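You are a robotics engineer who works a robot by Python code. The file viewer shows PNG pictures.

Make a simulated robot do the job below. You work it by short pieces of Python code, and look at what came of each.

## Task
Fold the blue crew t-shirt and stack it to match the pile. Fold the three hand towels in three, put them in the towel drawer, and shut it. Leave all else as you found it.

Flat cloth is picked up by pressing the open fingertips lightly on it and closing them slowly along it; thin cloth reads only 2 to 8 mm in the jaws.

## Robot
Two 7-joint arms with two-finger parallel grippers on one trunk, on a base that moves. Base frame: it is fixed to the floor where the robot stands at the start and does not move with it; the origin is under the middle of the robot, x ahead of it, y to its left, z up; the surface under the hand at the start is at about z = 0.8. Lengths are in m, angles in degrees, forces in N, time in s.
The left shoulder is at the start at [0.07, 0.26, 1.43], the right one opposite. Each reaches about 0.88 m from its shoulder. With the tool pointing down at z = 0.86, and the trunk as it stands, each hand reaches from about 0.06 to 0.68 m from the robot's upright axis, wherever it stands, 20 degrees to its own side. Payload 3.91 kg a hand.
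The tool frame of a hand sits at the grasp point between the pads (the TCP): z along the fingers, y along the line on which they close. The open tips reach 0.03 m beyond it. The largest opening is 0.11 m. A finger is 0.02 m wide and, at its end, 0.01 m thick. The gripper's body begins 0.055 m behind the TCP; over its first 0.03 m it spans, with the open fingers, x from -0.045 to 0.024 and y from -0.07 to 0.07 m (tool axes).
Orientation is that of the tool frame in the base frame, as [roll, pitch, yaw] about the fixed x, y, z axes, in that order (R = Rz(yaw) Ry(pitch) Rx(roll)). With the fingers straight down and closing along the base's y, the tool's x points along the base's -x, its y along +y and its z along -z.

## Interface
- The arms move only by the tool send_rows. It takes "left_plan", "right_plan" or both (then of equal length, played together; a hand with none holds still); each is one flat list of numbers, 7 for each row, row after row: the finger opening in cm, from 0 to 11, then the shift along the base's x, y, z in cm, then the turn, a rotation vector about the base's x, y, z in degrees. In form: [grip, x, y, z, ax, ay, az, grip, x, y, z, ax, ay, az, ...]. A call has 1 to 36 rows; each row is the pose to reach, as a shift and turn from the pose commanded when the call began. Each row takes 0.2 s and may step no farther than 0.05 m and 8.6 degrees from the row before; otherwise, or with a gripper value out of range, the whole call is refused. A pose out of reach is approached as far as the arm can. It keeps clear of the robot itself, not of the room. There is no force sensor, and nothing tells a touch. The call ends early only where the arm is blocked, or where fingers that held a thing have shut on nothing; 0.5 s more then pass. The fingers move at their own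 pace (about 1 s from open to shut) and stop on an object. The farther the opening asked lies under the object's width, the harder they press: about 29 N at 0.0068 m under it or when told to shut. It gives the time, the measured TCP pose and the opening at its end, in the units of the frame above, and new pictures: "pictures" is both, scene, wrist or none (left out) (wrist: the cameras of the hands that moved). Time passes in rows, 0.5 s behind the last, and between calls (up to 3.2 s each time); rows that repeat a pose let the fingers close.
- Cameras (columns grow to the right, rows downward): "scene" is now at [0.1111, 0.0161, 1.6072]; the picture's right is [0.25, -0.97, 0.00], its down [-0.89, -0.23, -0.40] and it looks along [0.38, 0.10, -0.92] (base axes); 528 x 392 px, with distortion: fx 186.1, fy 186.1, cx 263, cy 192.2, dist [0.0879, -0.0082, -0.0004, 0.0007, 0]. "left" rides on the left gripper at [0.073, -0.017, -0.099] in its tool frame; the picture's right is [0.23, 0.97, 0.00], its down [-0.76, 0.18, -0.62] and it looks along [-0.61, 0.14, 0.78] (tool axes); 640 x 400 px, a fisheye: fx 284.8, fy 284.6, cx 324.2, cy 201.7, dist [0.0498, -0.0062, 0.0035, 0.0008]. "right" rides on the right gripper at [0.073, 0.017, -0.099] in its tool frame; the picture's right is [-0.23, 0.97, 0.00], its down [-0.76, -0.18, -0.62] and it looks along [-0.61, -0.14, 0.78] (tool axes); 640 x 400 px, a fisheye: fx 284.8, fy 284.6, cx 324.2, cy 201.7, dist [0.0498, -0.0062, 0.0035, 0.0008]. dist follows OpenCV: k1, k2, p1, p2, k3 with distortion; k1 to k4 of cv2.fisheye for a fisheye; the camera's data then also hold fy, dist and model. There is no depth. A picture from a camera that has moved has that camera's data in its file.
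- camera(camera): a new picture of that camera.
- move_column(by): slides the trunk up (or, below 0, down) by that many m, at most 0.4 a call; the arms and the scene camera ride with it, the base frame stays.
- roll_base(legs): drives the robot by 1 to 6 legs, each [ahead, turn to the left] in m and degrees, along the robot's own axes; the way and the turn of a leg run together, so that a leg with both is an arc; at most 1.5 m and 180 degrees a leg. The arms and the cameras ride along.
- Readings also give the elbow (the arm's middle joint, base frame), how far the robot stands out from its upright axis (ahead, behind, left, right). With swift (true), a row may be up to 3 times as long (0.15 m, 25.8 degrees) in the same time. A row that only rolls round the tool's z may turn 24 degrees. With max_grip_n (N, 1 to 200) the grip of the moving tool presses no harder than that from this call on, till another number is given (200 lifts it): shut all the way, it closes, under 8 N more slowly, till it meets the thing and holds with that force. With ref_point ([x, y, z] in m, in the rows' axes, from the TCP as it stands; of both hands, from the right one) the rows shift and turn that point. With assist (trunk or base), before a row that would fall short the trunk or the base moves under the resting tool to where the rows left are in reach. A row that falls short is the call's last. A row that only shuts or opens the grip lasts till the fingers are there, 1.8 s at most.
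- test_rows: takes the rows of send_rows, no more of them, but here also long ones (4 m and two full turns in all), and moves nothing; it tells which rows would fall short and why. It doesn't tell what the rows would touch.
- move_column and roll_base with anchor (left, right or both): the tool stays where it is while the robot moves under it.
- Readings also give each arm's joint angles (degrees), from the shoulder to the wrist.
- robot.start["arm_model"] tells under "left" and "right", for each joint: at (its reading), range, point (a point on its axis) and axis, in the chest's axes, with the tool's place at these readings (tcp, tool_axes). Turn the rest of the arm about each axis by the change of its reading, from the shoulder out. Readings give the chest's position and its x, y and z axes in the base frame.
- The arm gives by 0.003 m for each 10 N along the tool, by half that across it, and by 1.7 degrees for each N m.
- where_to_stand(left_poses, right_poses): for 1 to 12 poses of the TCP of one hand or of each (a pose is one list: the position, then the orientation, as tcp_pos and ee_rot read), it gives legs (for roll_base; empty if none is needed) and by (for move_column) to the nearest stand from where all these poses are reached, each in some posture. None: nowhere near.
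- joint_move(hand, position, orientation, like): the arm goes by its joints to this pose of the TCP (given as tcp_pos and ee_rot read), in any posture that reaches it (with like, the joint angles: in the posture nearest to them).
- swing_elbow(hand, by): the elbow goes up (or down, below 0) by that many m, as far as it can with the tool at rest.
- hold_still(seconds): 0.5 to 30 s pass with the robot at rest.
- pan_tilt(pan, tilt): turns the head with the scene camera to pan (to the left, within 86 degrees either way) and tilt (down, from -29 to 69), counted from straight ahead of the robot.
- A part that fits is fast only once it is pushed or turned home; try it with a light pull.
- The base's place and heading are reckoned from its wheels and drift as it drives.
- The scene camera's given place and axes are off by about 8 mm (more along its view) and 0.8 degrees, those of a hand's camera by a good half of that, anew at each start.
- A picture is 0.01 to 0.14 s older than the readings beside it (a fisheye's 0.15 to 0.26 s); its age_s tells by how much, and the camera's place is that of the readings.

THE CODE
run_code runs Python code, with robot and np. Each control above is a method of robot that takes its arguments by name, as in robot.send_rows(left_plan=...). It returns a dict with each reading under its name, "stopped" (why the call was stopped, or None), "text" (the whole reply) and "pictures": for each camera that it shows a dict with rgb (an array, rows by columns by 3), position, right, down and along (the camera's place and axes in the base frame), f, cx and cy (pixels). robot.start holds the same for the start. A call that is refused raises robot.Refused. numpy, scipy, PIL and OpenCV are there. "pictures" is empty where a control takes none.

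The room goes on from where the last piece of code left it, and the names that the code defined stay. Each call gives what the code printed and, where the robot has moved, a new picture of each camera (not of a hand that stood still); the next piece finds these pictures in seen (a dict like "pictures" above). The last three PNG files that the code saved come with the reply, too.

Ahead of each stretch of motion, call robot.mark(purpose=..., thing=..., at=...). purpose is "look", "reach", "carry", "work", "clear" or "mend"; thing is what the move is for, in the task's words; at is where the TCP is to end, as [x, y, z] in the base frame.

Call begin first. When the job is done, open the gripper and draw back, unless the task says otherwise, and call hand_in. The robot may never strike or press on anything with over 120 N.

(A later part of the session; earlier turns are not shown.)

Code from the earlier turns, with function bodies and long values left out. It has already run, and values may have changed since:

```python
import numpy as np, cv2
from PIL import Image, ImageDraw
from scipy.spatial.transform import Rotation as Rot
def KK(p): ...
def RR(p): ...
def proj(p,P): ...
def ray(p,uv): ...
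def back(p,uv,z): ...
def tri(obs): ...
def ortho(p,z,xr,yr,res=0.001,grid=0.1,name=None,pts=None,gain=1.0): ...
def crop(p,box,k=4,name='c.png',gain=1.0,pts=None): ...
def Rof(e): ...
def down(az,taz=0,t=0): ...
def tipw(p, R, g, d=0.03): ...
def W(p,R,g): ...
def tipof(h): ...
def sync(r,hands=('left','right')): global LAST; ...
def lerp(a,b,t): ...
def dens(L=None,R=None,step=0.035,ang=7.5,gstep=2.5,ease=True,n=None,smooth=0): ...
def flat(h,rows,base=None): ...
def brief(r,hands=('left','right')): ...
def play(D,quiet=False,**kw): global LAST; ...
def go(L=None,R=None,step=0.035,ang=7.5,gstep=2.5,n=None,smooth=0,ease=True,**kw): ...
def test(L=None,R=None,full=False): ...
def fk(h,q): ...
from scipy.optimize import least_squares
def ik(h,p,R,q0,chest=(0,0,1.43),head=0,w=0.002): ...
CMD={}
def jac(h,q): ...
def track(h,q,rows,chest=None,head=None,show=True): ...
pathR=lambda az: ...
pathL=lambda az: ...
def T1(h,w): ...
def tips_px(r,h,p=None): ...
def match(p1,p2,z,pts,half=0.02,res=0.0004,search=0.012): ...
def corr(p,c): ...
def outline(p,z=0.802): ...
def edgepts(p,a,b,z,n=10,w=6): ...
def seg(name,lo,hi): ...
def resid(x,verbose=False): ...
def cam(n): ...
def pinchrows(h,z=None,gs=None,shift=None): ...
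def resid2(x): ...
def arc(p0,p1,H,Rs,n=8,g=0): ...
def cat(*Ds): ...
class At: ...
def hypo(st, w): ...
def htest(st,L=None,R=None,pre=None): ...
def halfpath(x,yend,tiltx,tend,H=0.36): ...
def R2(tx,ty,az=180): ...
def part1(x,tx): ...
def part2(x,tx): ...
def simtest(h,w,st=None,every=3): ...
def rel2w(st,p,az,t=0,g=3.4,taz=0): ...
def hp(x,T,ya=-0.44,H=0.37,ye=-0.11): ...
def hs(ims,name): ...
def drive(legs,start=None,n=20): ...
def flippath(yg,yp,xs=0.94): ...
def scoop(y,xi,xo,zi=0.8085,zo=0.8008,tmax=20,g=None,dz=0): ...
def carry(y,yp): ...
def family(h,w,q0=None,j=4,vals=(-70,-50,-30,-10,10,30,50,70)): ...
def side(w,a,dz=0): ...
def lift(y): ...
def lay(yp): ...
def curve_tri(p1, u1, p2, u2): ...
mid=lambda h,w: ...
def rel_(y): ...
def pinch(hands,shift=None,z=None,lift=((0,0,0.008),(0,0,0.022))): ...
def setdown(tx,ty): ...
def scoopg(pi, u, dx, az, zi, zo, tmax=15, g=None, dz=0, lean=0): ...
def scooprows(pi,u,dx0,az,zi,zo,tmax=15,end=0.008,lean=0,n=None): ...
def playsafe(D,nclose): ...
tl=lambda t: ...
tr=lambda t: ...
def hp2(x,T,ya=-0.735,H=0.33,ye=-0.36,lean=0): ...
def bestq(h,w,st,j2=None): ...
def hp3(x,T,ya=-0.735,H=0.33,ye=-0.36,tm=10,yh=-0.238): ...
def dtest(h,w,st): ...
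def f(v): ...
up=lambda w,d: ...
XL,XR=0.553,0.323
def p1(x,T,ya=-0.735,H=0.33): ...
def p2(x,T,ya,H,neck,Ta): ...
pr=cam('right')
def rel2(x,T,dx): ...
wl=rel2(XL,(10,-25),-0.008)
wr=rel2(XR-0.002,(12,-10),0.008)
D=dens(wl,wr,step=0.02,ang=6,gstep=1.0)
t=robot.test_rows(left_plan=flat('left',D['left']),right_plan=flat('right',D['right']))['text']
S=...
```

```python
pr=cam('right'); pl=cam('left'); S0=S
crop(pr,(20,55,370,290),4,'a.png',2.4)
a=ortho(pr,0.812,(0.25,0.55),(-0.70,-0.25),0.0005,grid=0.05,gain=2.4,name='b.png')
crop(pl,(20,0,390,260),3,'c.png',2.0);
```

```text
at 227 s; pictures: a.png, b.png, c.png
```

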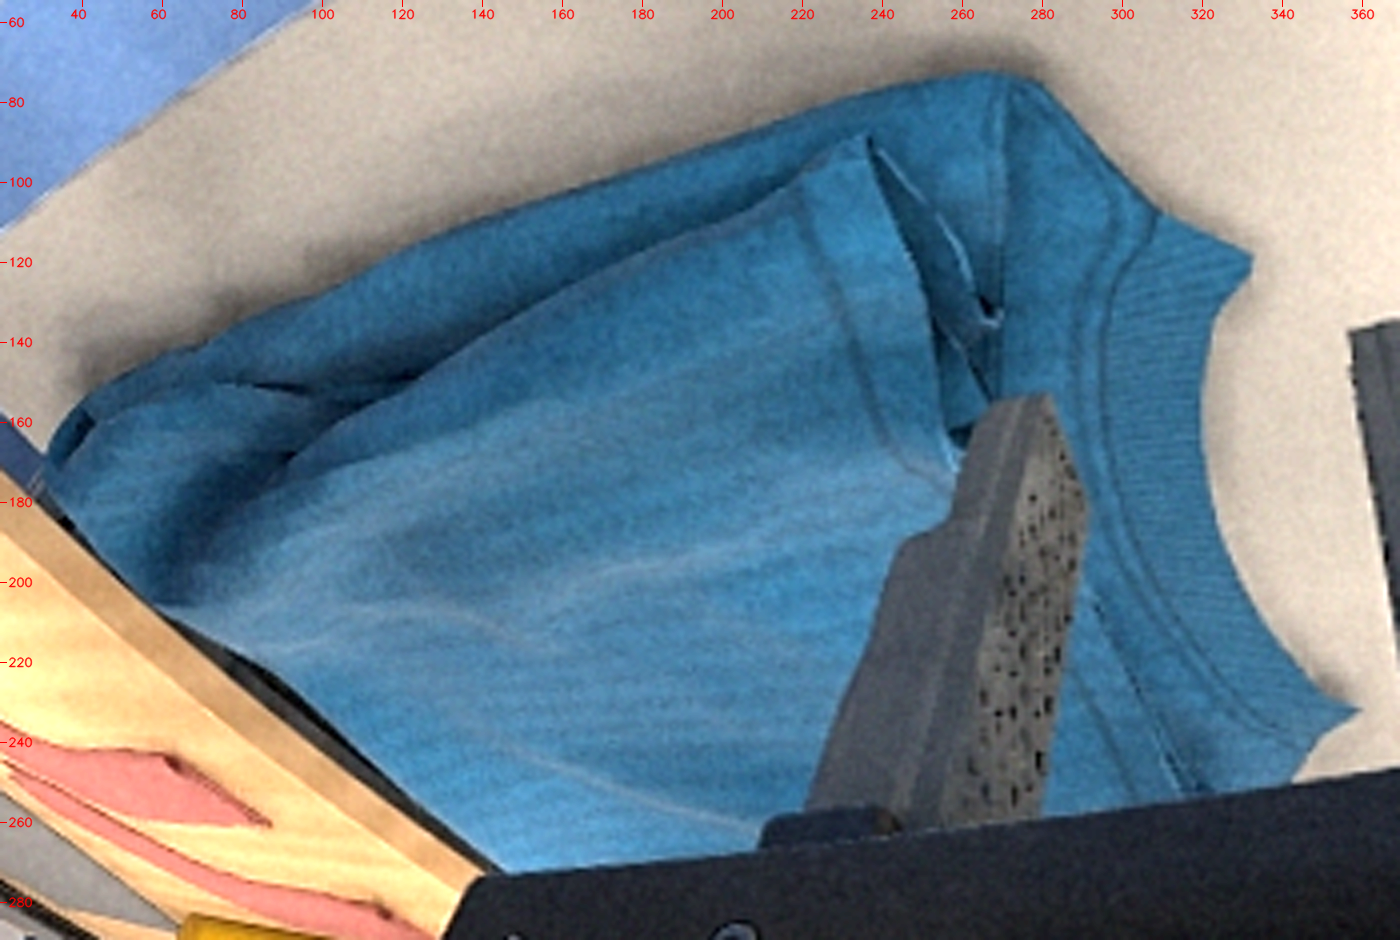

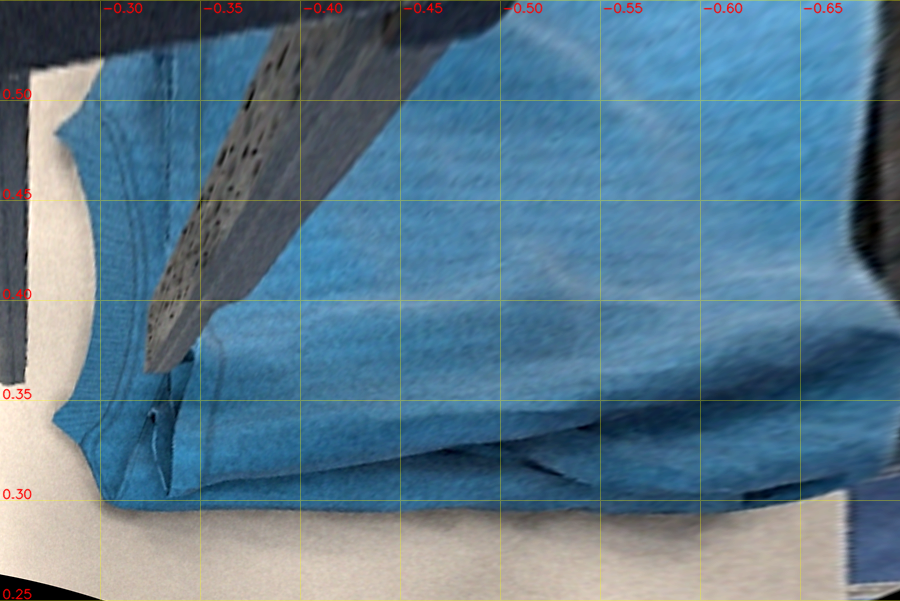

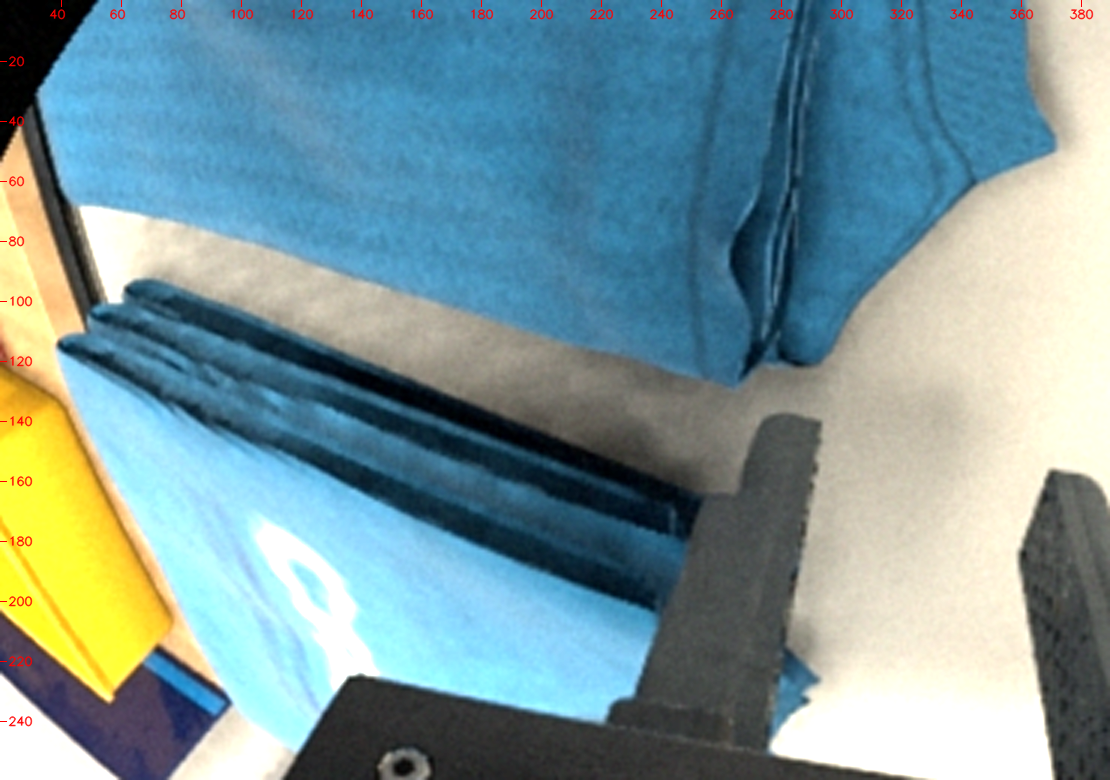

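```python
YL,YR=-0.36,-0.585
def Rx(t,az=270,ty=0): return Rot.from_rotvec([np.radians(ty),0,0])*down(az,0,t)
def pickw(y,az=270): return [scoopg((0.342,y),180,0.06,az,0.81,0.80,tmax=18,dz=0.05),scoopg((0.342,y),180,0.06,az,0.81,0.80,tmax=18),scoopg((0.342,y),180,0.014,az,0.81,0.80,tmax=18),tipw([0.42,y,0.885],Rx(12,az),0),tipw([0.52,y,0.93],Rx(10,az),0)]
def endw(y,T,az=270): return [tipw([0.52,y,0.93],Rx(10,az),0),tipw([0.66,y,0.955],Rx(T*0.3,az),0),tipw([0.74,y,0.95],Rx(T*0.5,az),0),tipw([0.86,y,0.89],Rx(T*0.85,az),0),tipw([0.92,y,0.878],Rx(T,az),3)]
for az in (270,90):
  for A in [(0.02,-0.267,-27,0),(0.03,-0.262,-28,0)]:
    print(az,A,'L',htest(A,L=pickw(YL,az))[:110],'| R',htest(A,R=pickw(YR,az))[:110])
for dz in (0,-0.1,-0.2):
  for T in (20,30,40):
    Bs=(0.19,-0.322,-13,dz)
    print(dz,T,'L',htest(Bs,L=endw(YL,T))[:100],'| R',htest(Bs,R=endw(YR,T))[:100])
```

```text
270 (0.02, -0.267, -27, 0) L left hand would fall short: row 2, 3 (row 2: the arm would meet the other arm; short by 0.003 m and 0.0 degree | R every row is in reach
270 (0.03, -0.262, -28, 0) L left hand would fall short: row 2, 3 (row 2: the arm would meet the other arm; short by 0.028 m and 0.0 degree | R every row is in reach
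90 (0.02, -0.267, -27, 0) L left hand would fall short: row 2, 3 (row 2: the arm would meet the other arm; short by 0.003 m and 0.0 degree | R every row is in reach
90 (0.03, -0.262, -28, 0) L left hand would fall short: row 2, 3 (row 2: the arm would meet the other arm; short by 0.028 m and 0.0 degree | R every row is in reach
0 20 L every row is in reach | R right hand would fall short: row 5 (row 5: the arm is stretched; short by 0.049 m and 3.0 degrees; t
0 30 L every row is in reach | R right hand would fall short: row 5 (row 5: the arm is stretched; short by 0.023 m and 2.0 degrees; t
0 40 L every row is in reach | R right hand would fall short: row 5 (row 5: the arm is stretched; short by 0.005 m and 0.0 degrees; t
-0.1 20 L left hand would fall short: row 1, 2, 3 (row 1: joint 6 at its end (1 is at the shoulder); short by  | R right hand would fall short: row 1, 2, 3, 4, 5 (row 1: the arm would meet the robot's body; short by
-0.1 30 L left hand would fall short: row 1, 2, 3 (row 1: joint 6 at its end (1 is at the shoulder); short by  | R right hand would fall short: row 1, 2, 3, 4, 5 (row 1: the arm would meet the robot's body; short by
-0.1 40 L left hand would fall short: row 1, 2, 3 (row 1: joint 6 at its end (1 is at the shoulder); short by  | R right hand would fall short: row 1, 2, 3, 4 (row 1: the arm would meet the robot's body; short by 0.
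-0.2 20 L left hand would fall short: row 1, 2, 3, 4 (row 1: joint 6 at its end (1 is at the shoulder); short  | R right hand would fall short: row 1, 2, 3, 4, 5 (row 1: the arm would meet the robot's body; short by
-0.2 30 L left hand would fall short: row 1, 2, 3, 4 (row 1: joint 6 at its end (1 is at the shoulder); short  | R right hand would fall short: row 1, 2, 3, 4, 5 (row 1: the arm would meet the robot's body; short by
-0.2 40 L left hand would fall short: row 1, 2, 3, 4 (row 1: joint 6 at its end (1 is at the shoulder); short  | R right hand would fall short: row 1, 2, 3, 4, 5 (row 1: the arm would meet the robot's body; short by
at 227 s; pictures: scene
```

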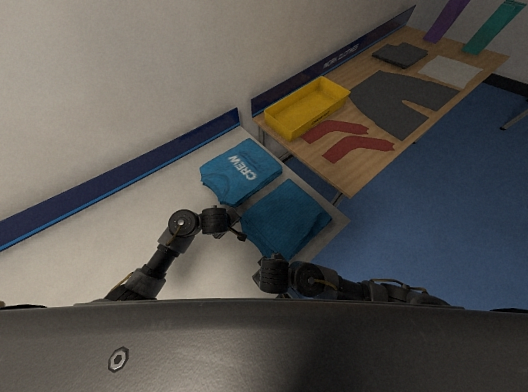

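```python
for A in [(0.02,-0.267,-27,0),(0.03,-0.262,-28,0),(0.02,-0.28,-22,0),(0.02,-0.29,-18,0)]:
    print(A,htest(A,L=pickw(YL),R=pickw(YR))[:200])
for Bs in [(0.19,-0.322,-13,0),(0.19,-0.322,-8,0),(0.2,-0.32,-10,0),(0.2,-0.32,-10,-0.04),(0.21,-0.315,-10,-0.03)]:
  for T in (30,38):
    l=endw(YL,T); r_=endw(YR,T)
    print(Bs,T,htest(Bs,L=l,R=r_)[:220])
Image.fromarray(cv2.resize(np.clip(S0['rgb']*1.8,0,255).astype(np.uint8),None,fx=2,fy=2,interpolation=cv2.INTER_CUBIC)).save('a.png')
```

```text
(0.02, -0.267, -27, 0) every row is in reach
(0.03, -0.262, -28, 0) every row is in reach
(0.02, -0.28, -22, 0) every row is in reach
(0.02, -0.29, -18, 0) every row is in reach
(0.19, -0.322, -13, 0) 30 right hand would fall short: row 5 (row 5: the arm is stretched; short by 0.023 m and 2.0 degrees; the last pose is in reach with the trunk moved by -0.05 m; with assist the robot looks for a place from which the rows ar
(0.19, -0.322, -13, 0) 38 right hand would fall short: row 5 (row 5: the arm is stretched; short by 0.008 m and 1.0 degrees; the last pose is in reach with the trunk moved by -0.15 m; with assist the robot looks for a place from which the rows ar
(0.19, -0.322, -8, 0) 30 every row is in reach
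(0.19, -0.322, -8, 0) 38 every row is in reach
(0.2, -0.32, -10, 0) 30 every row is in reach
(0.2, -0.32, -10, 0) 38 every row is in reach
(0.2, -0.32, -10, -0.04) 30 left hand would fall short: row 1, 2 (row 1: joint 6 at its end (1 is at the shoulder); short by 0.006 m and 2.0 degrees; another posture of the arm reaches the last pose; with assist the robot looks for a place from whi
(0.2, -0.32, -10, -0.04) 38 left hand would fall short: row 1, 2 (row 1: joint 6 at its end (1 is at the shoulder); short by 0.006 m and 2.0 degrees; another posture of the arm reaches the last pose; with assist the robot looks for a place from whi
(0.21, -0.315, -10, -0.03) 30 every row is in reach
(0.21, -0.315, -10, -0.03) 38 every row is in reach
at 227 s; pictures: scene, a.png
```

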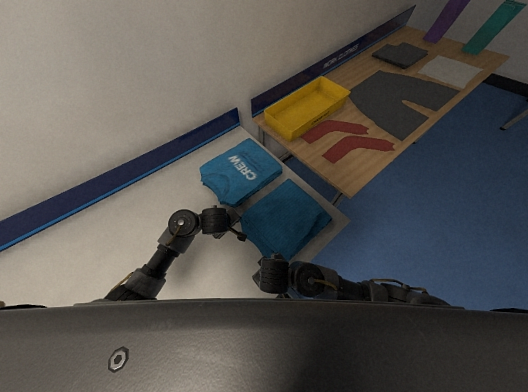

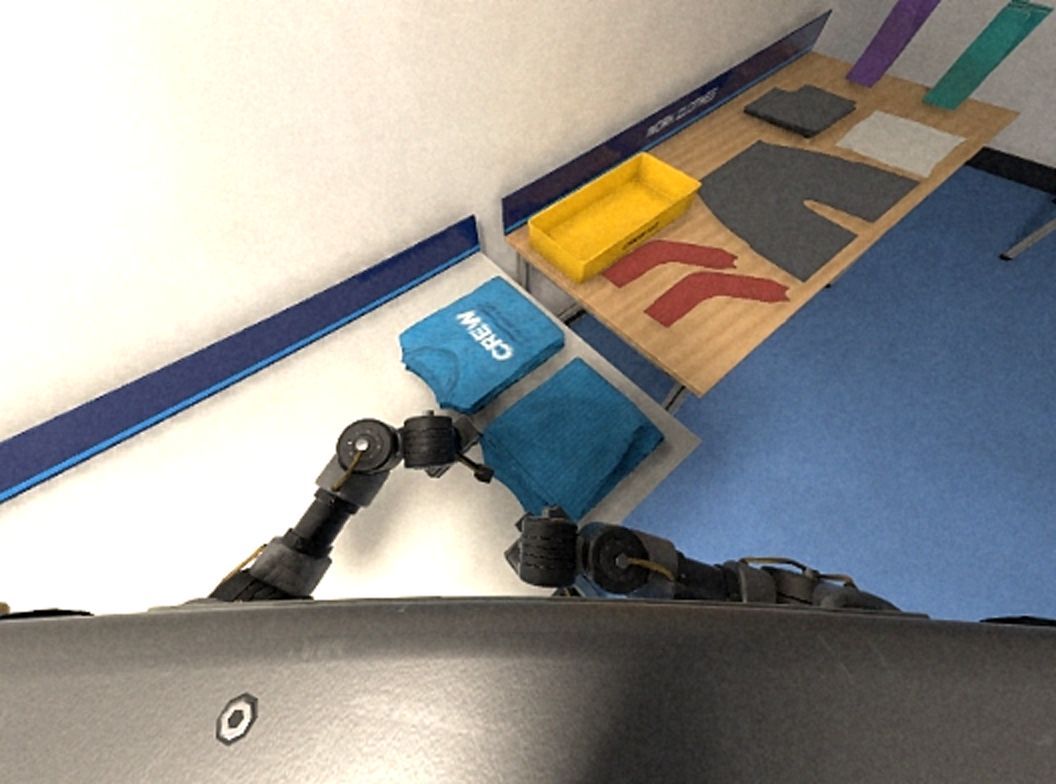

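```python
def plan_legs(goal,build,v0):
    x0,y0,h0=LAST['robot x, y, heading']
    def f(v):
        x,y,h=x0,y0,h0; n=40
        for d,t in build(v):
            for i in range(n):
                hm=np.radians(h+t/n/2); x+=d/n*np.cos(hm); y+=d/n*np.sin(hm); h+=t/n
        return [x-goal[0],y-goal[1],(h-goal[2])/100]
    s=least_squares(f,v0); legs=[[round(float(d),4),round(float(t),2)] for d,t in build(s.x)]; print(legs,np.round(s.fun,4)); drive(legs); return legs
A=(0.02,-0.272,-22,0)
legs=plan_legs(A,lambda v:[[-0.03,v[0]],[v[1],0],[0,v[2]]],[95,-0.2,-75])
wl=hypo(A,[tipw([0.325,YL,0.868],Rx(6),6)]); wr=hypo(A,[tipw([0.325,YR,0.868],Rx(6),6)])
D=dens(wl,wr,step=0.035,ang=8); print(len(D['left']))
t=robot.test_rows(left_plan=flat('left',D['left']),right_plan=flat('right',D['right']))['text']; print(t)
print([np.round(D[h][-1][0],3) for h in D])
```

```text
[[-0.03, 96.34], [-0.1986, 0.0], [0.0, -76.94]] [ 0. -0. -0.]
end [  0.02   -0.272 -22.   ] mast max x 0.195 nearest leg 0.458
10
every row is in reach
[array([ 0.416, -0.29 ,  0.897]), array([ 0.341, -0.502,  0.897])]
at 227 s; pictures: scene
```

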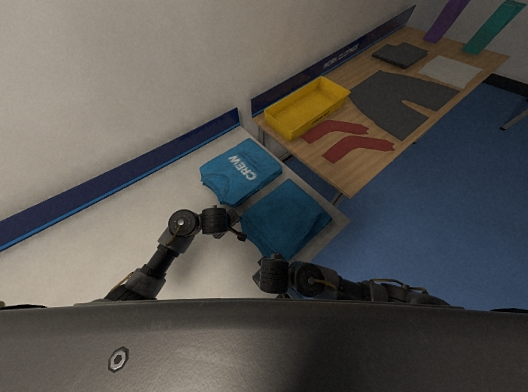

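```python
robot.mark(purpose='reach',thing='near edge of the folded blue crew t-shirt',at=[0.322,YL,0.898])
play(D,quiet=True)
r=robot.roll_base(legs=legs); sync(r); brief(r)
pl=cam('left'); pr=cam('right'); S=cam('scene')
a=ortho(pl,0.81,(0.22,0.5),(-0.68,-0.26),0.0007,grid=0.05,gain=2); b=ortho(pr,0.81,(0.22,0.5),(-0.72,-0.30),0.0007,grid=0.05,gain=2)
hs([a,b],'a.png')
hs([ortho(S,0.812,(0.2,1.0),(-0.75,-0.2),0.001,grid=0.05,gain=1.5),ortho(S,0.853,(0.2,1.0),(-0.75,-0.2),0.001,grid=0.05,gain=1.5)],'b.png')
```

```text
left tcp [0.329, -0.3615, 0.8971] err_mm [0. 0. 0.] rot [-174.0, -0.1, -90.8] aerr 0.0 open 0.0586 j [1.0, 4.1, -46.9, 104.7, -11.3, -100.3, 169.7] elb [0.217, -0.067, 1.051]
right tcp [0.3264, -0.5878, 0.897] err_mm [0. 0. 0.] rot [-173.9, 0.0, -90.6] aerr 0.0 open 0.0594 j [-2.6, -7.4, 2.7, 104.2, -39.4, -97.3, -76.1] elb [0.022, -0.504, 1.053]
t 238.4 stopped None base [0.0266, -0.2746, -22.5] chest z 1.4298
at 238 s; pictures: scene, right, left, a.png, b.png
```

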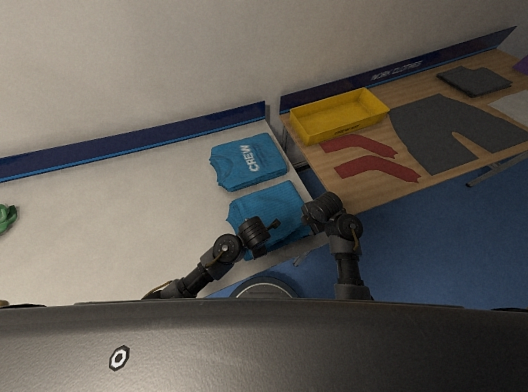

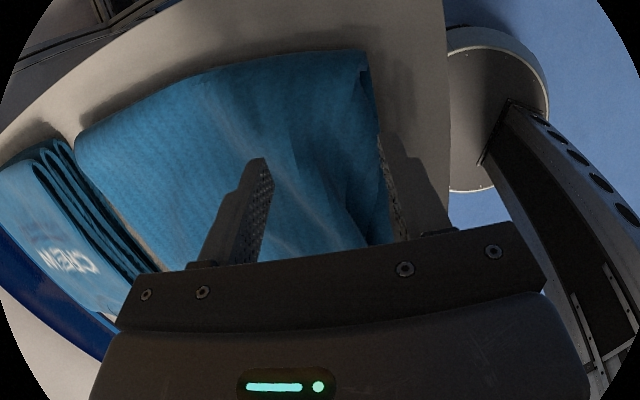

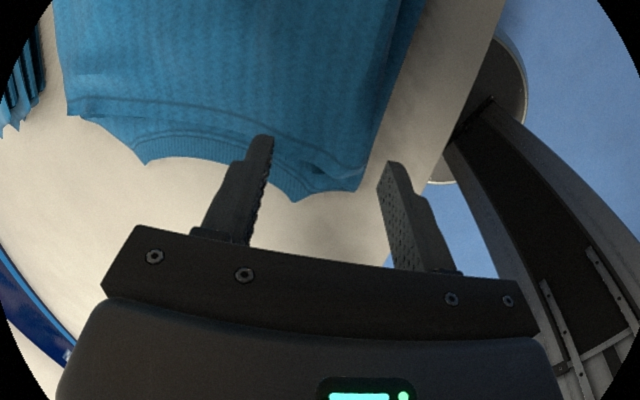

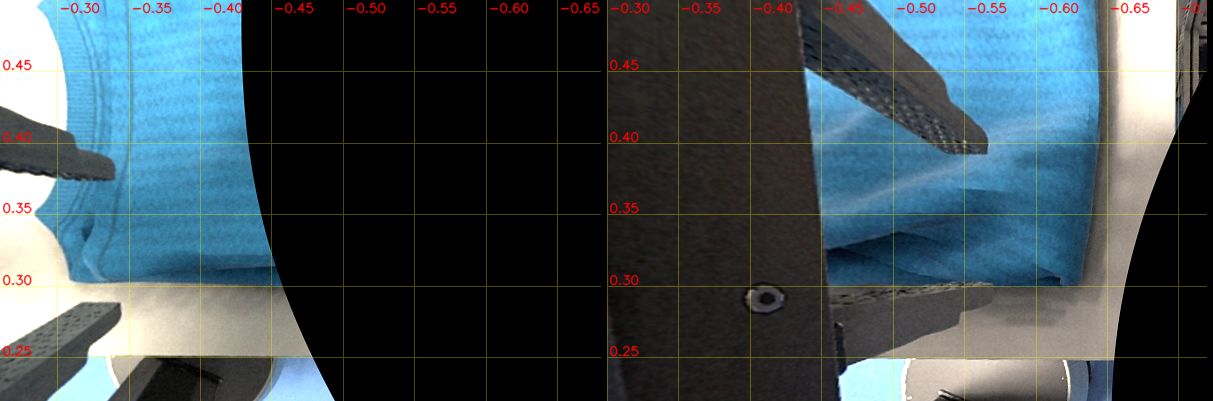

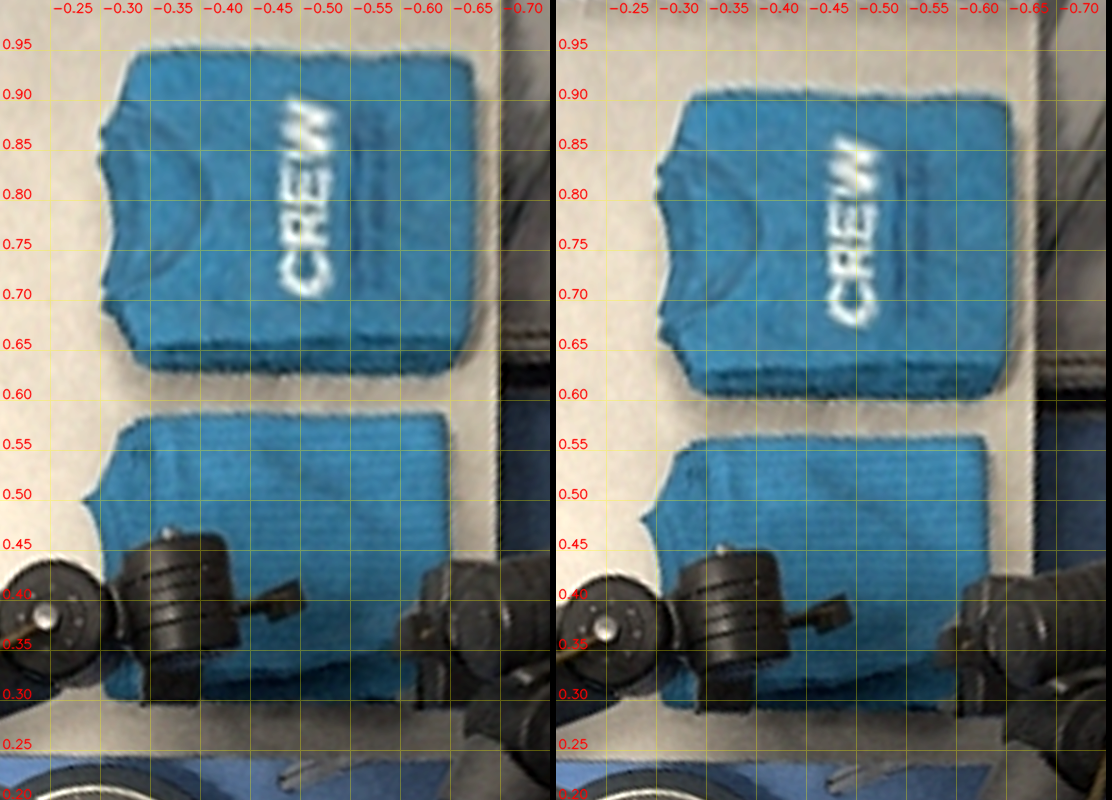

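```python
YL,YR=-0.367,-0.585
PL=(0.346,YL); PR=(0.346,YR)
wL=[scoopg(PL,180,0.06,270,0.809,0.7998,dz=0.025),scoopg(PL,180,0.06,270,0.809,0.7998)]
wR=[scoopg(PR,180,0.06,270,0.810,0.7998,dz=0.025),scoopg(PR,180,0.06,270,0.810,0.7998)]
A_=dens(wL,wR,step=0.02)
sl=scooprows(PL,180,0.06,270,0.809,0.7998,tmax=18,end=0.011,n=6); sr=scooprows(PR,180,0.06,270,0.810,0.7998,tmax=18,end=0.011,n=6)
B_={'left':sl+[up(sl[-1],(0.001,0,0.008)),up(sl[-1],(0.008,0,0.022))],'right':sr+[up(sr[-1],(0.001,0,0.008)),up(sr[-1],(0.008,0,0.022))]}
C_={h:[tipw([0.42,y,0.885],Rx(12),0),tipw([0.52,y,0.93],Rx(10),0)] for h,y in (('left',YL),('right',YR))}
D=cat(A_,B_,C_); t=robot.test_rows(left_plan=flat('left',D['left']),right_plan=flat('right',D['right']))['text']; print(t)
if 'every row' in t:
    robot.mark(purpose='reach',thing='near edge of the folded blue crew t-shirt',at=[float(v) for v in wL[-1][0]])
    play(A_)
```

```text
every row is in reach
left tcp [0.3111, -0.3674, 0.836] err_mm [-0.4 -0.4  1.9] rot [-171.1, 0.0, -89.9] aerr 0.2 open 0.0616 j [5.9, 7.6, -62.4, 93.8, 1.0, -89.0, 173.7] elb [0.247, -0.06, 1.055]
right tcp [0.3116, -0.5854, 0.8363] err_mm [ 0.6 -0.4  1.8] rot [-170.2, 0.1, -90.3] aerr 0.4 open 0.059 j [-4.7, 4.7, -9.9, 96.6, -34.8, -79.7, -66.6] elb [-0.019, -0.566, 1.051]
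t 239.8 stopped None base [0.0266, -0.2746, -22.5] chest z 1.4301
at 240 s; pictures: scene, right, left
```

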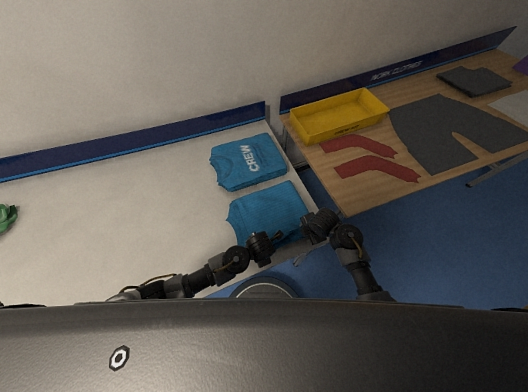

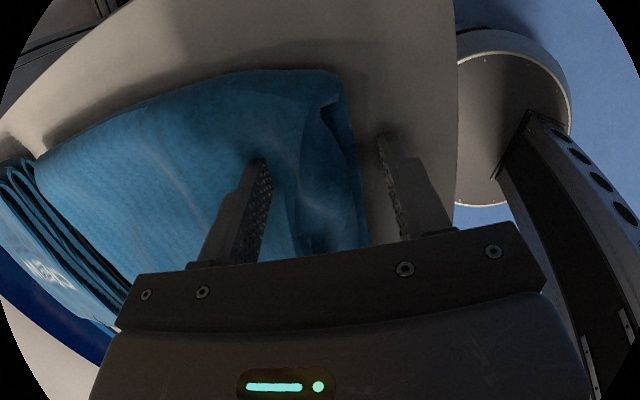

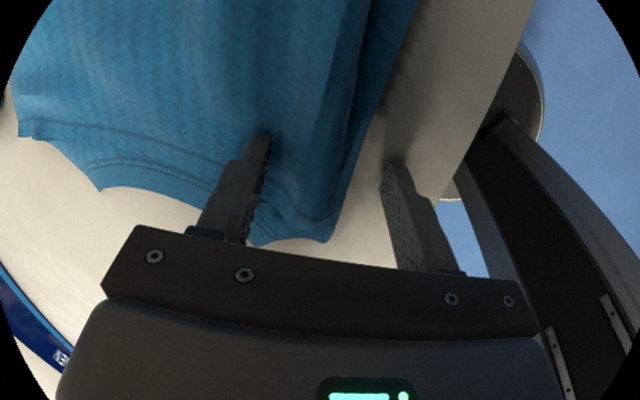

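```python
sl=scooprows(PL,180,0.06,270,0.809,0.8003,tmax=18,end=0.011,n=6); sr=scooprows(PR,180,0.06,270,0.810,0.8003,tmax=18,end=0.011,n=6)
B_={'left':sl+[up(sl[-1],(0.001,0,0.008)),up(sl[-1],(0.008,0,0.022))],'right':sr+[up(sr[-1],(0.001,0,0.008)),up(sr[-1],(0.008,0,0.022))]}
playsafe(B_,len(sl))
pl=cam('left'); pr=cam('right')
hs([crop(pl,(240,40,420,260),3,None,1.6),crop(pr,(230,40,410,260),3,None,2.2)],'a.png')
```

```text
left tcp [0.3389, -0.3671, 0.8524] err_mm [-0.3 -0.1 -0.2] rot [-161.8, 0.0, -90.0] aerr 0.2 open 0.0078 j [17.2, 10.4, -84.6, 94.5, 33.6, -91.2, 162.2] elb [0.31, -0.07, 1.07]
right tcp [0.3396, -0.5849, 0.8529] err_mm [0.4 0.1 0.3] rot [-162.2, -0.1, -89.9] aerr 0.2 open 0.0096 j [-3.7, 8.1, -14.8, 98.9, -30.9, -73.1, -64.8] elb [-0.021, -0.586, 1.053]
t 242.7 stopped None base [0.0266, -0.2746, -22.5] chest z 1.4295
at 243 s; pictures: scene, right, left, a.png
```

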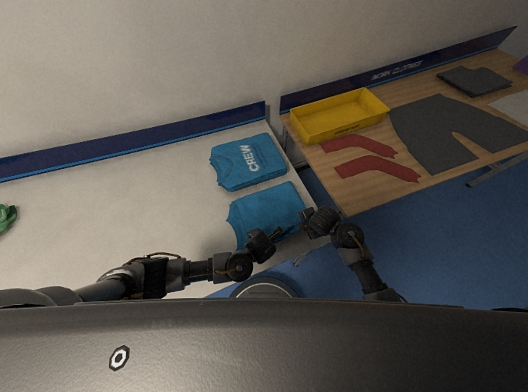

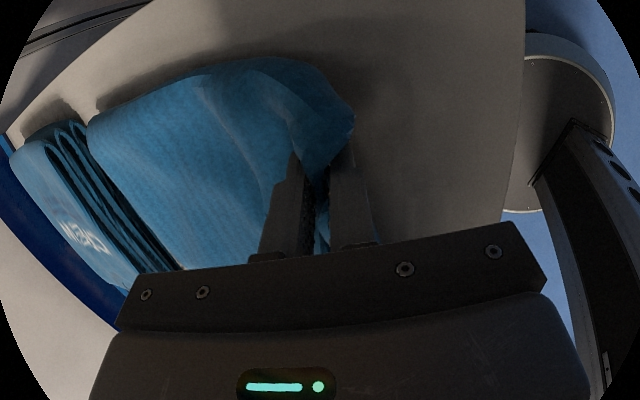

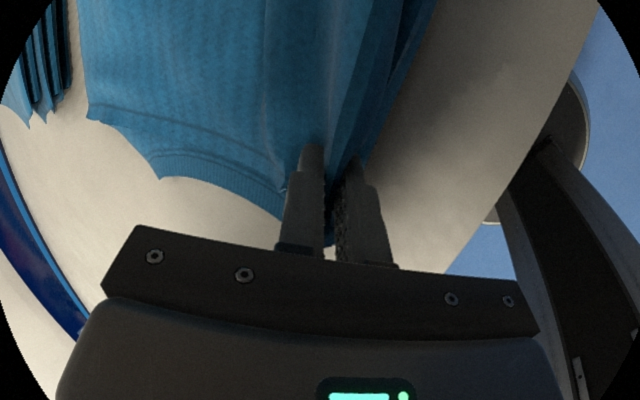

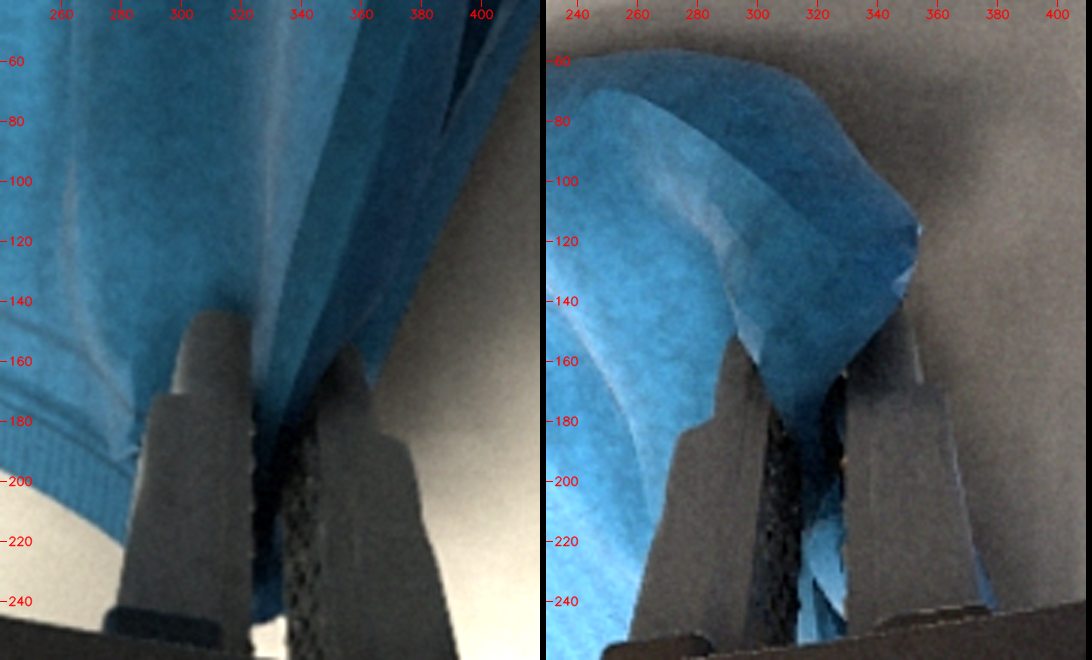

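```python
w={h:[tipw([0.43,y-0.002,0.885],Rx(12),0),tipw([0.535,y-0.005,0.925],Rx(8),0)] for h,y in (('left',YL),('right',YR))}
D=dens(w['left'],w['right'],step=0.025,smooth=1.5)
t=robot.test_rows(left_plan=flat('left',D['left']),right_plan=flat('right',D['right']))['text']; print(t)
if 'every row' in t:
    robot.mark(purpose='carry',thing='folded blue crew t-shirt (turn it over onto the pile)',at=[float(v) for v in D['left'][-1][0]])
    play(D)
    S=cam('scene'); crop(S,(180,110,380,300),5,'a.png',1.8)
```

```text
every row is in reach
left tcp [0.5306, -0.3723, 0.955] err_mm [-0.2 -0.3  0.3] rot [-171.9, 0.1, -90.2] aerr 0.2 open 0.0078 j [20.2, 0.9, -37.4, 90.4, 26.3, -103.2, 122.7] elb [0.327, -0.132, 1.083]
right tcp [0.5309, -0.5904, 0.9547] err_mm [ 0.1 -0.4 -0. ] rot [-172.1, 0.1, -90.1] aerr 0.2 open 0.0091 j [29.0, -8.1, -6.9, 70.5, -34.8, -93.2, -67.9] elb [0.206, -0.569, 1.118]
t 245.8 stopped None base [0.0265, -0.2745, -22.5] chest z 1.4297
at 246 s; pictures: scene, right, left, a.png
```

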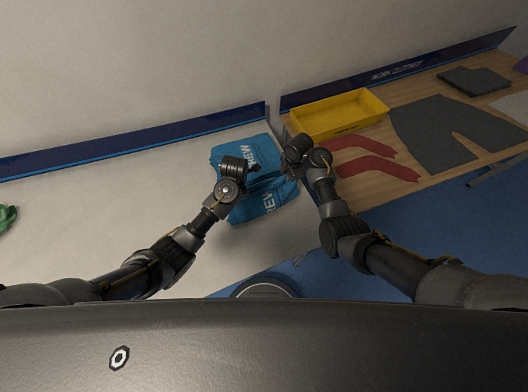

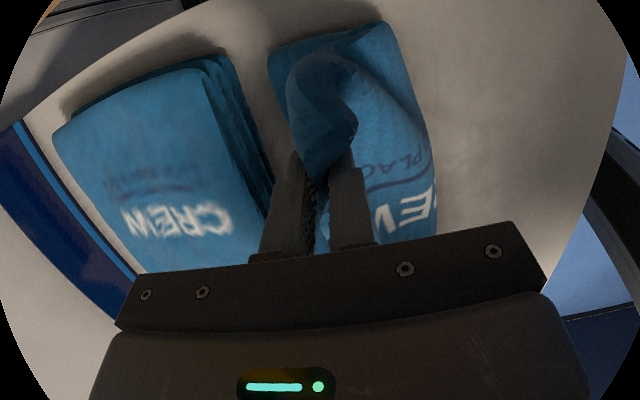

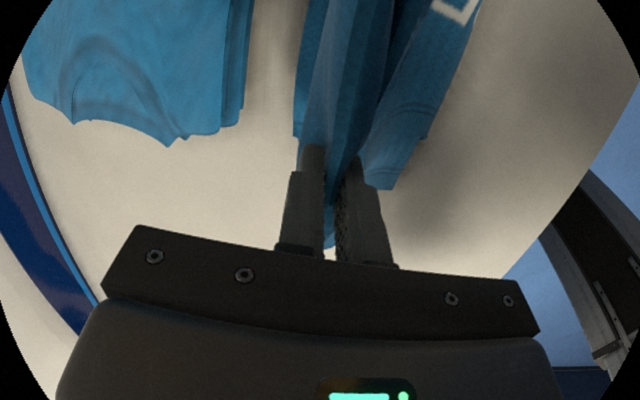

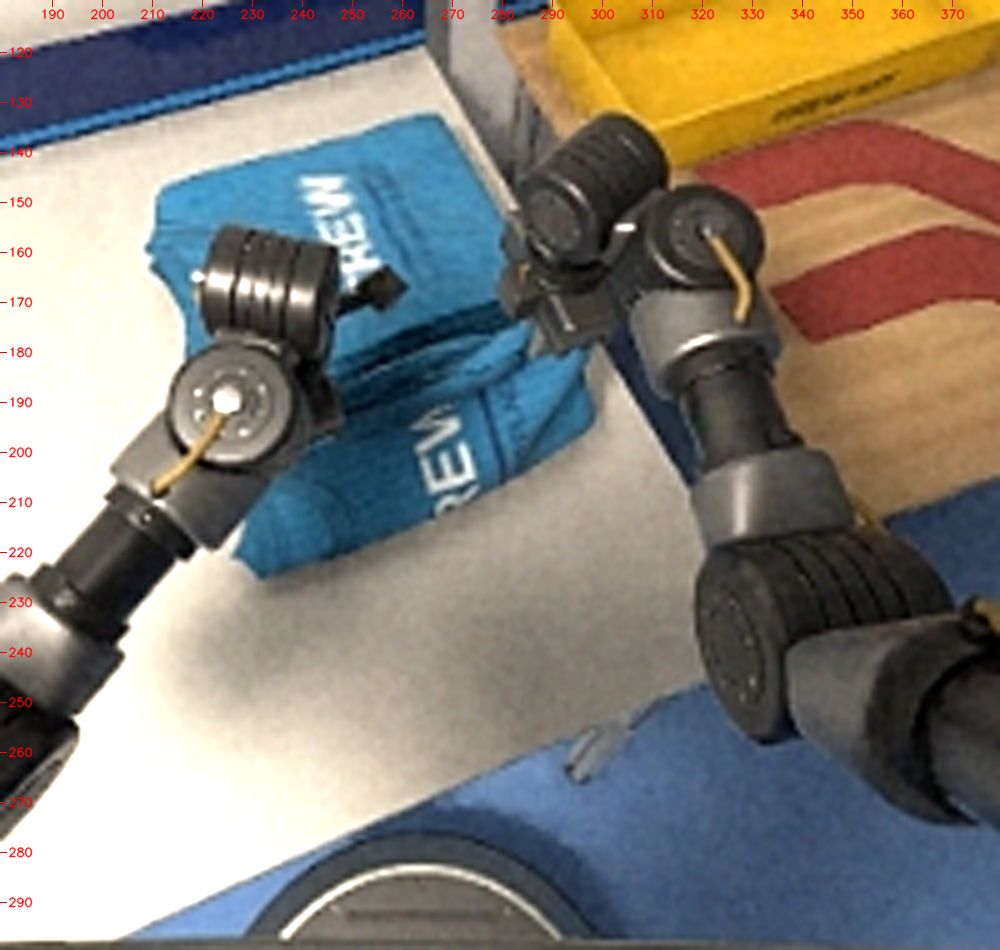

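```python
print(back(S,(295,263),0.0),back(S,(297,259),0.05))
legs=[[0.18,13.0]]; e=drive(legs); Bs=(e[0],e[1],e[2],0)
YL2,YR2=YL-0.012,YR-0.012
print(htest(Bs,L=[CMD['left']]+endw(YL2,32)[1:],R=[CMD['right']]+endw(YR2,32)[1:]))
```

```text
[ 0.2949 -0.6579  0.    ] [ 0.3105 -0.6756  0.05  ]
end [ 0.199 -0.324 -9.5  ] mast max x 0.168 nearest leg 0.324
every row is in reach
at 246 s; pictures: scene
```

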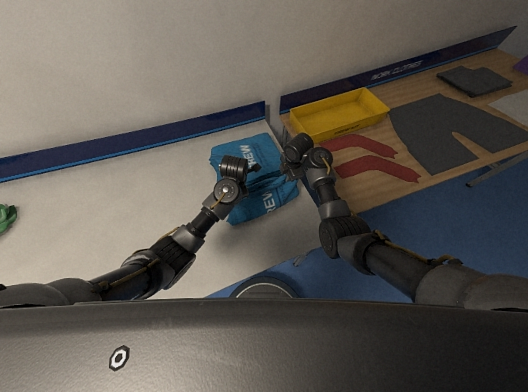

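```python
robot.mark(purpose='carry',thing='folded blue crew t-shirt (turn it over onto the pile)',at=[0.845,YL2,0.916])
r=robot.roll_base(legs=legs,anchor='both'); print(r['stopped']); LAST=r; brief(r); sync(r)
S=cam('scene'); hs([ortho(S,0.853,(0.3,1.0),(-0.75,-0.2),0.001,grid=0.05,gain=1.5),crop(S,(200,130,380,300),4,None,1.6)],'a.png')
```

```text
None
left tcp [0.5315, -0.371, 0.9543] err_mm [ 0.7  1.  -0.4] rot [-171.8, 0.2, -89.7] aerr 0.4 open 0.0078 j [17.9, 2.3, -45.2, 96.0, 26.6, -105.2, 127.2] elb [0.348, -0.118, 1.076]
right tcp [0.5316, -0.5891, 0.9545] err_mm [ 0.8  0.9 -0.2] rot [-172.0, -0.2, -90.0] aerr 0.2 open 0.0091 j [18.7, -9.0, -0.9, 87.0, -37.6, -100.3, -68.8] elb [0.214, -0.552, 1.086]
t 248.3 stopped None base [0.0714, -0.2929, -19.1] chest z 1.4297
at 248 s; pictures: scene, a.png
```

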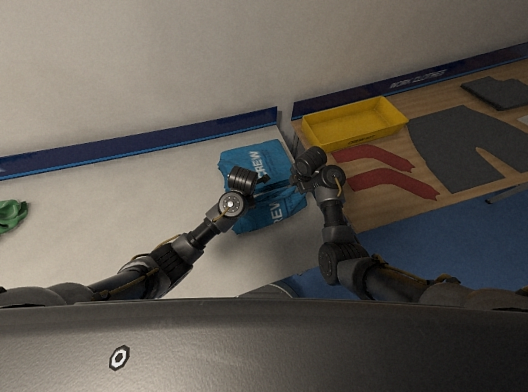

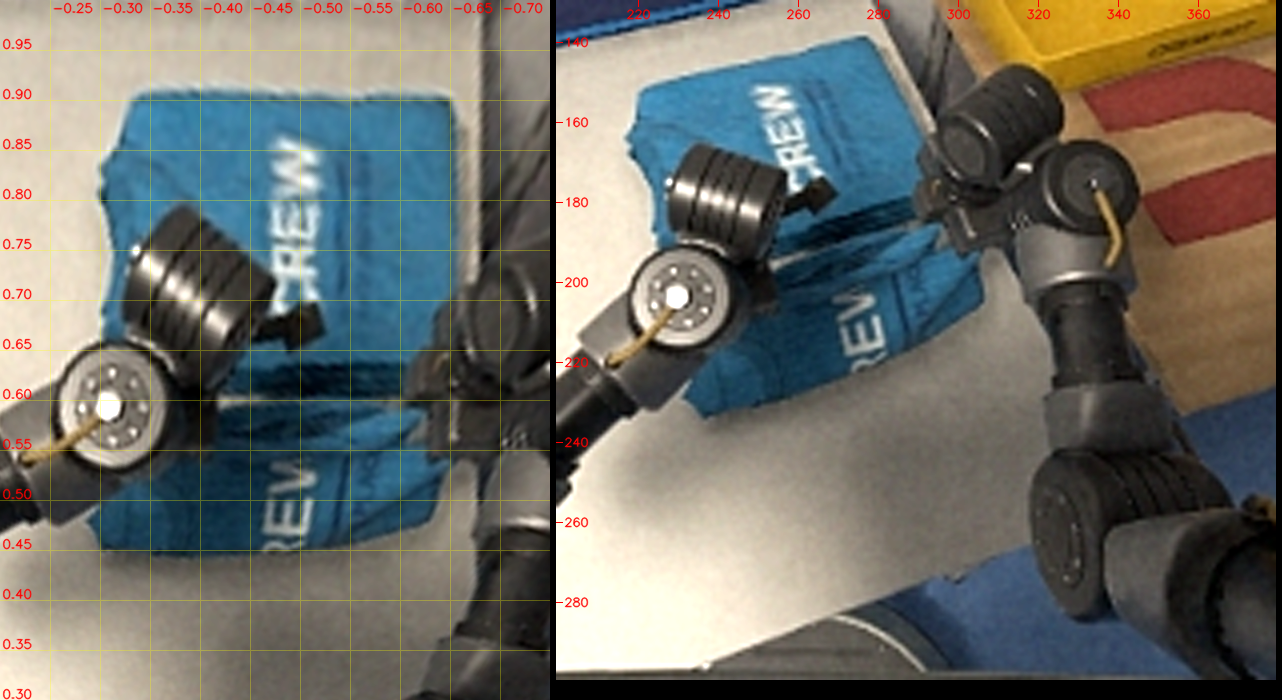

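```python
print(r['text'][:600])
for h in ('left','right'): CMD[h]=(CMD[h][0],CMD[h][1],0)
st=(0.0714,-0.2929,-19.1,0)
for t_ in (0,-10,10,20):
    w={h:[tipw([0.60,y-0.008,0.935],Rx(t_),0),tipw([0.66,y-0.01,0.94],Rx(t_),0)] for h,y in (('left',YL),('right',YR))}
    print(t_,robot.test_rows(left_plan=flat('left',w['left']),right_plan=flat('right',w['right']))['text'][:150])
```

```text
time_s: 248.3
left_tcp_pos: [0.5315, -0.371, 0.9543]
left_ee_rot: [-171.8, 0.2, -89.7]
left_opening: 0.0078
left_joint angles: [17.9, 2.3, -45.2, 96.0, 26.6, -105.2, 127.2]
left_elbow: [0.348, -0.118, 1.076]
right_tcp_pos: [0.5316, -0.5891, 0.9545]
right_ee_rot: [-172.0, -0.2, -90.0]
right_opening: 0.0091
right_joint angles: [18.7, -9.0, -0.9, 87.0, -37.6, -100.3, -68.8]
right_elbow: [0.214, -0.552, 1.086]
trunk travel left (down, up): [-0.94, 0.0]
robot x, y, heading: [0.0714, -0.2929, -19.1]
stands out: [0.58, 0.28, 0.33, 0.32]
chest position: [0.0712, -0.2916, 1.4297]
chest axes: [[0.9473, 
0 every row is in reach
-10 right hand would fall short: row 2 (row 2: the arm is stretched; short by 0.011 m and 0.0 degrees; the last pose is in reach with the trunk moved by -
10 every row is in reach
20 every row is in reach
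at 249 s; pictures: scene
```

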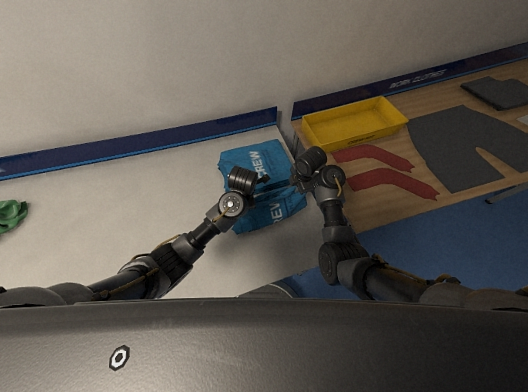

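```python
print(r['text'][600:]); print(r.keys())
```

```text
-0.3204, -0.0005], [0.3204, 0.9473, -0.0001], [0.0005, -0.0001, 1.0]]
head pan, tilt: [0.0, 59.9]
cut short: leg 1
dict_keys(['stopped', 'text', 'time_s', 'left_tcp_pos', 'left_ee_rot', 'left_opening', 'left_joint angles', 'left_elbow', 'right_tcp_pos', 'right_ee_rot', 'right_opening', 'right_joint angles', 'right_elbow', 'trunk travel left (down, up)', 'robot x, y, heading', 'stands out', 'chest position', 'chest axes', 'head pan, tilt', 'cut short', 'pictures'])
at 249 s; pictures: none, as the robot has not moved
```

```python
w={h:[tipw([0.60,y-0.008,0.937],Rx(8),0),tipw([0.66,y-0.012,0.94],Rx(8),0)] for h,y in (('left',YL),('right',YR))}
D=dens(w['left'],w['right'],step=0.025,smooth=1)
play(D,quiet=True)
legs=[[0.132,9.8]]; drive(legs)
r=robot.roll_base(legs=legs,anchor='both'); print(r['stopped'],r.get('cut short')); LAST=r; brief(r); sync(r)
S=cam('scene'); hs([ortho(S,0.853,(0.3,1.0),(-0.75,-0.2),0.001,grid=0.05,gain=1.5),crop(S,(200,130,380,300),4,None,1.6)],'a.png')
```

```text
end [ 0.199 -0.325 -9.3  ] mast max x 0.168 nearest leg 0.323
None leg 1
left tcp [0.6546, -0.3765, 0.9697] err_mm [-1.2  2.5 -0. ] rot [-171.8, -0.4, -89.6] aerr 0.6 open 0.0078 j [21.9, -3.6, -43.2, 89.2, 25.3, -104.0, 119.6] elb [0.433, -0.15, 1.089]
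right tcp [0.6552, -0.5945, 0.97] err_mm [-0.6  2.5  0.3] rot [-172.1, 0.0, -89.9] aerr 0.1 open 0.0091 j [18.8, -9.0, 6.0, 90.7, -37.8, -103.9, -68.3] elb [0.341, -0.559, 1.086]
t 253.9 stopped None base [0.1652, -0.3163, -11.0] chest z 1.4297
at 254 s; pictures: scene, right, left, a.png
```

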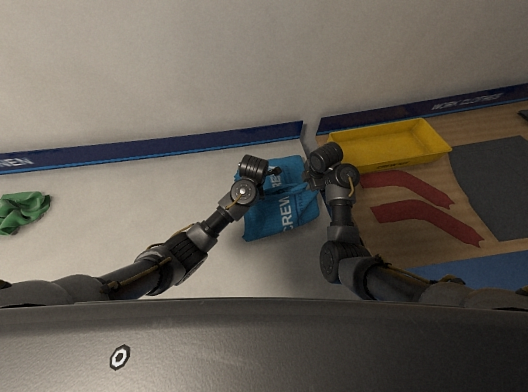

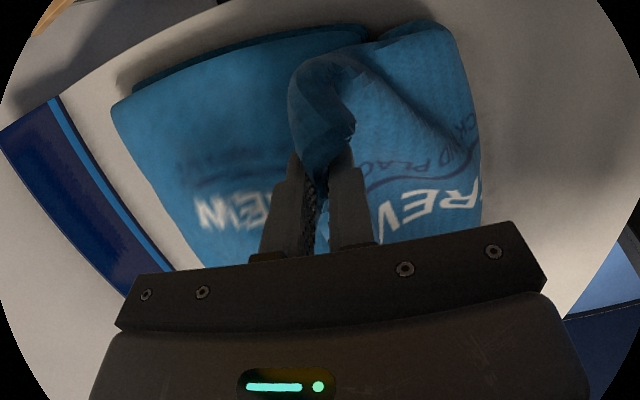

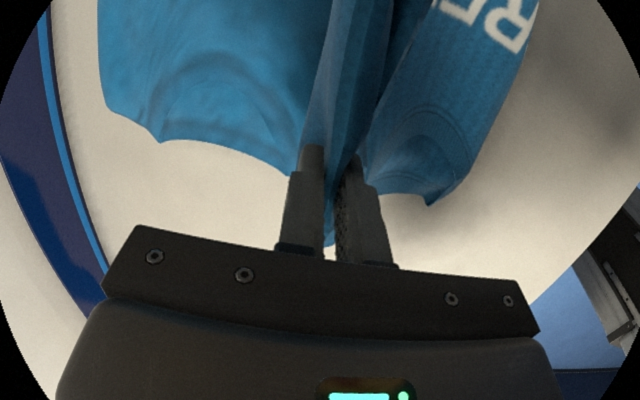

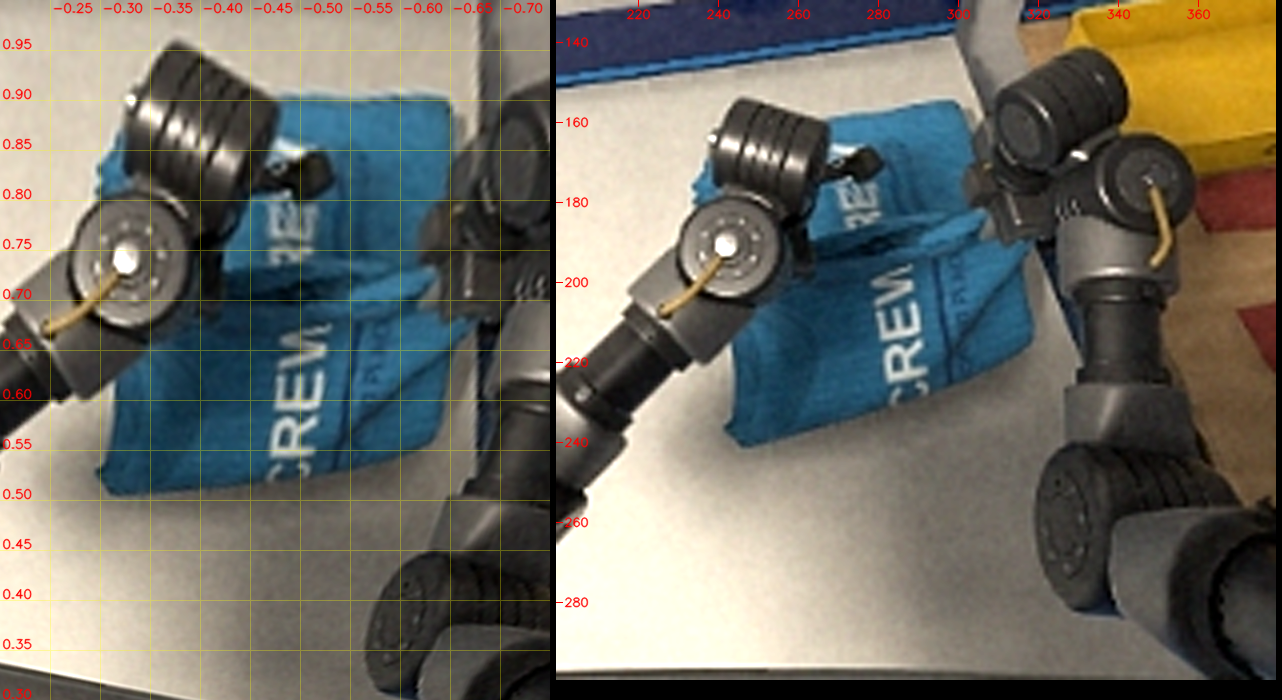

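```python
def endrows(y,T,xe=0.86,xs=0.915): return [tipw([0.74,y,0.945],Rx(T*0.45),0),tipw([0.80,y,0.925],Rx(T*0.65),0),tipw([xe,y,0.892],Rx(T*0.85),0),tipw([xs,y,0.88],Rx(T),3)]
bx=LAST['robot x, y, heading']
for T in (30,38,45):
    for st in [(bx[0],bx[1],bx[2],0),(bx[0],bx[1],bx[2],-0.06),(bx[0]+0.035,bx[1]-0.007,bx[2],0)]:
        print(T,np.round(st,3),htest(st,L=endrows(YL2,T)[1:],R=endrows(YR2,T)[1:])[:200])
```

```text
30 [  0.165  -0.316 -11.      0.   ] left hand would fall short: row 3 (row 3: the arm is stretched; short by 0.016 m and 1.0 degrees; the last pose is in reach with the trunk moved by -0.15 m; with assist the robot looks for a place fro
30 [  0.165  -0.316 -11.     -0.06 ] every row is in reach
30 [  0.2    -0.323 -11.      0.   ] every row is in reach
38 [  0.165  -0.316 -11.      0.   ] left hand would fall short: row 3 (row 3: the arm is stretched; short by 0.003 m and 0.0 degrees; the last pose is in reach with the trunk moved by -0.15 m; with assist the robot looks for a place fro
38 [  0.165  -0.316 -11.     -0.06 ] every row is in reach
38 [  0.2    -0.323 -11.      0.   ] every row is in reach
45 [  0.165  -0.316 -11.      0.   ] right hand would fall short: row 3 (row 3: the arm is stretched; short by 0.008 m and 1.0 degrees; the last pose is in reach with the trunk moved by -0.15 m; with assist the robot looks for a place fr
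45 [  0.165  -0.316 -11.     -0.06 ] every row is in reach
45 [  0.2    -0.323 -11.      0.   ] every row is in reach
at 254 s; pictures: scene
```

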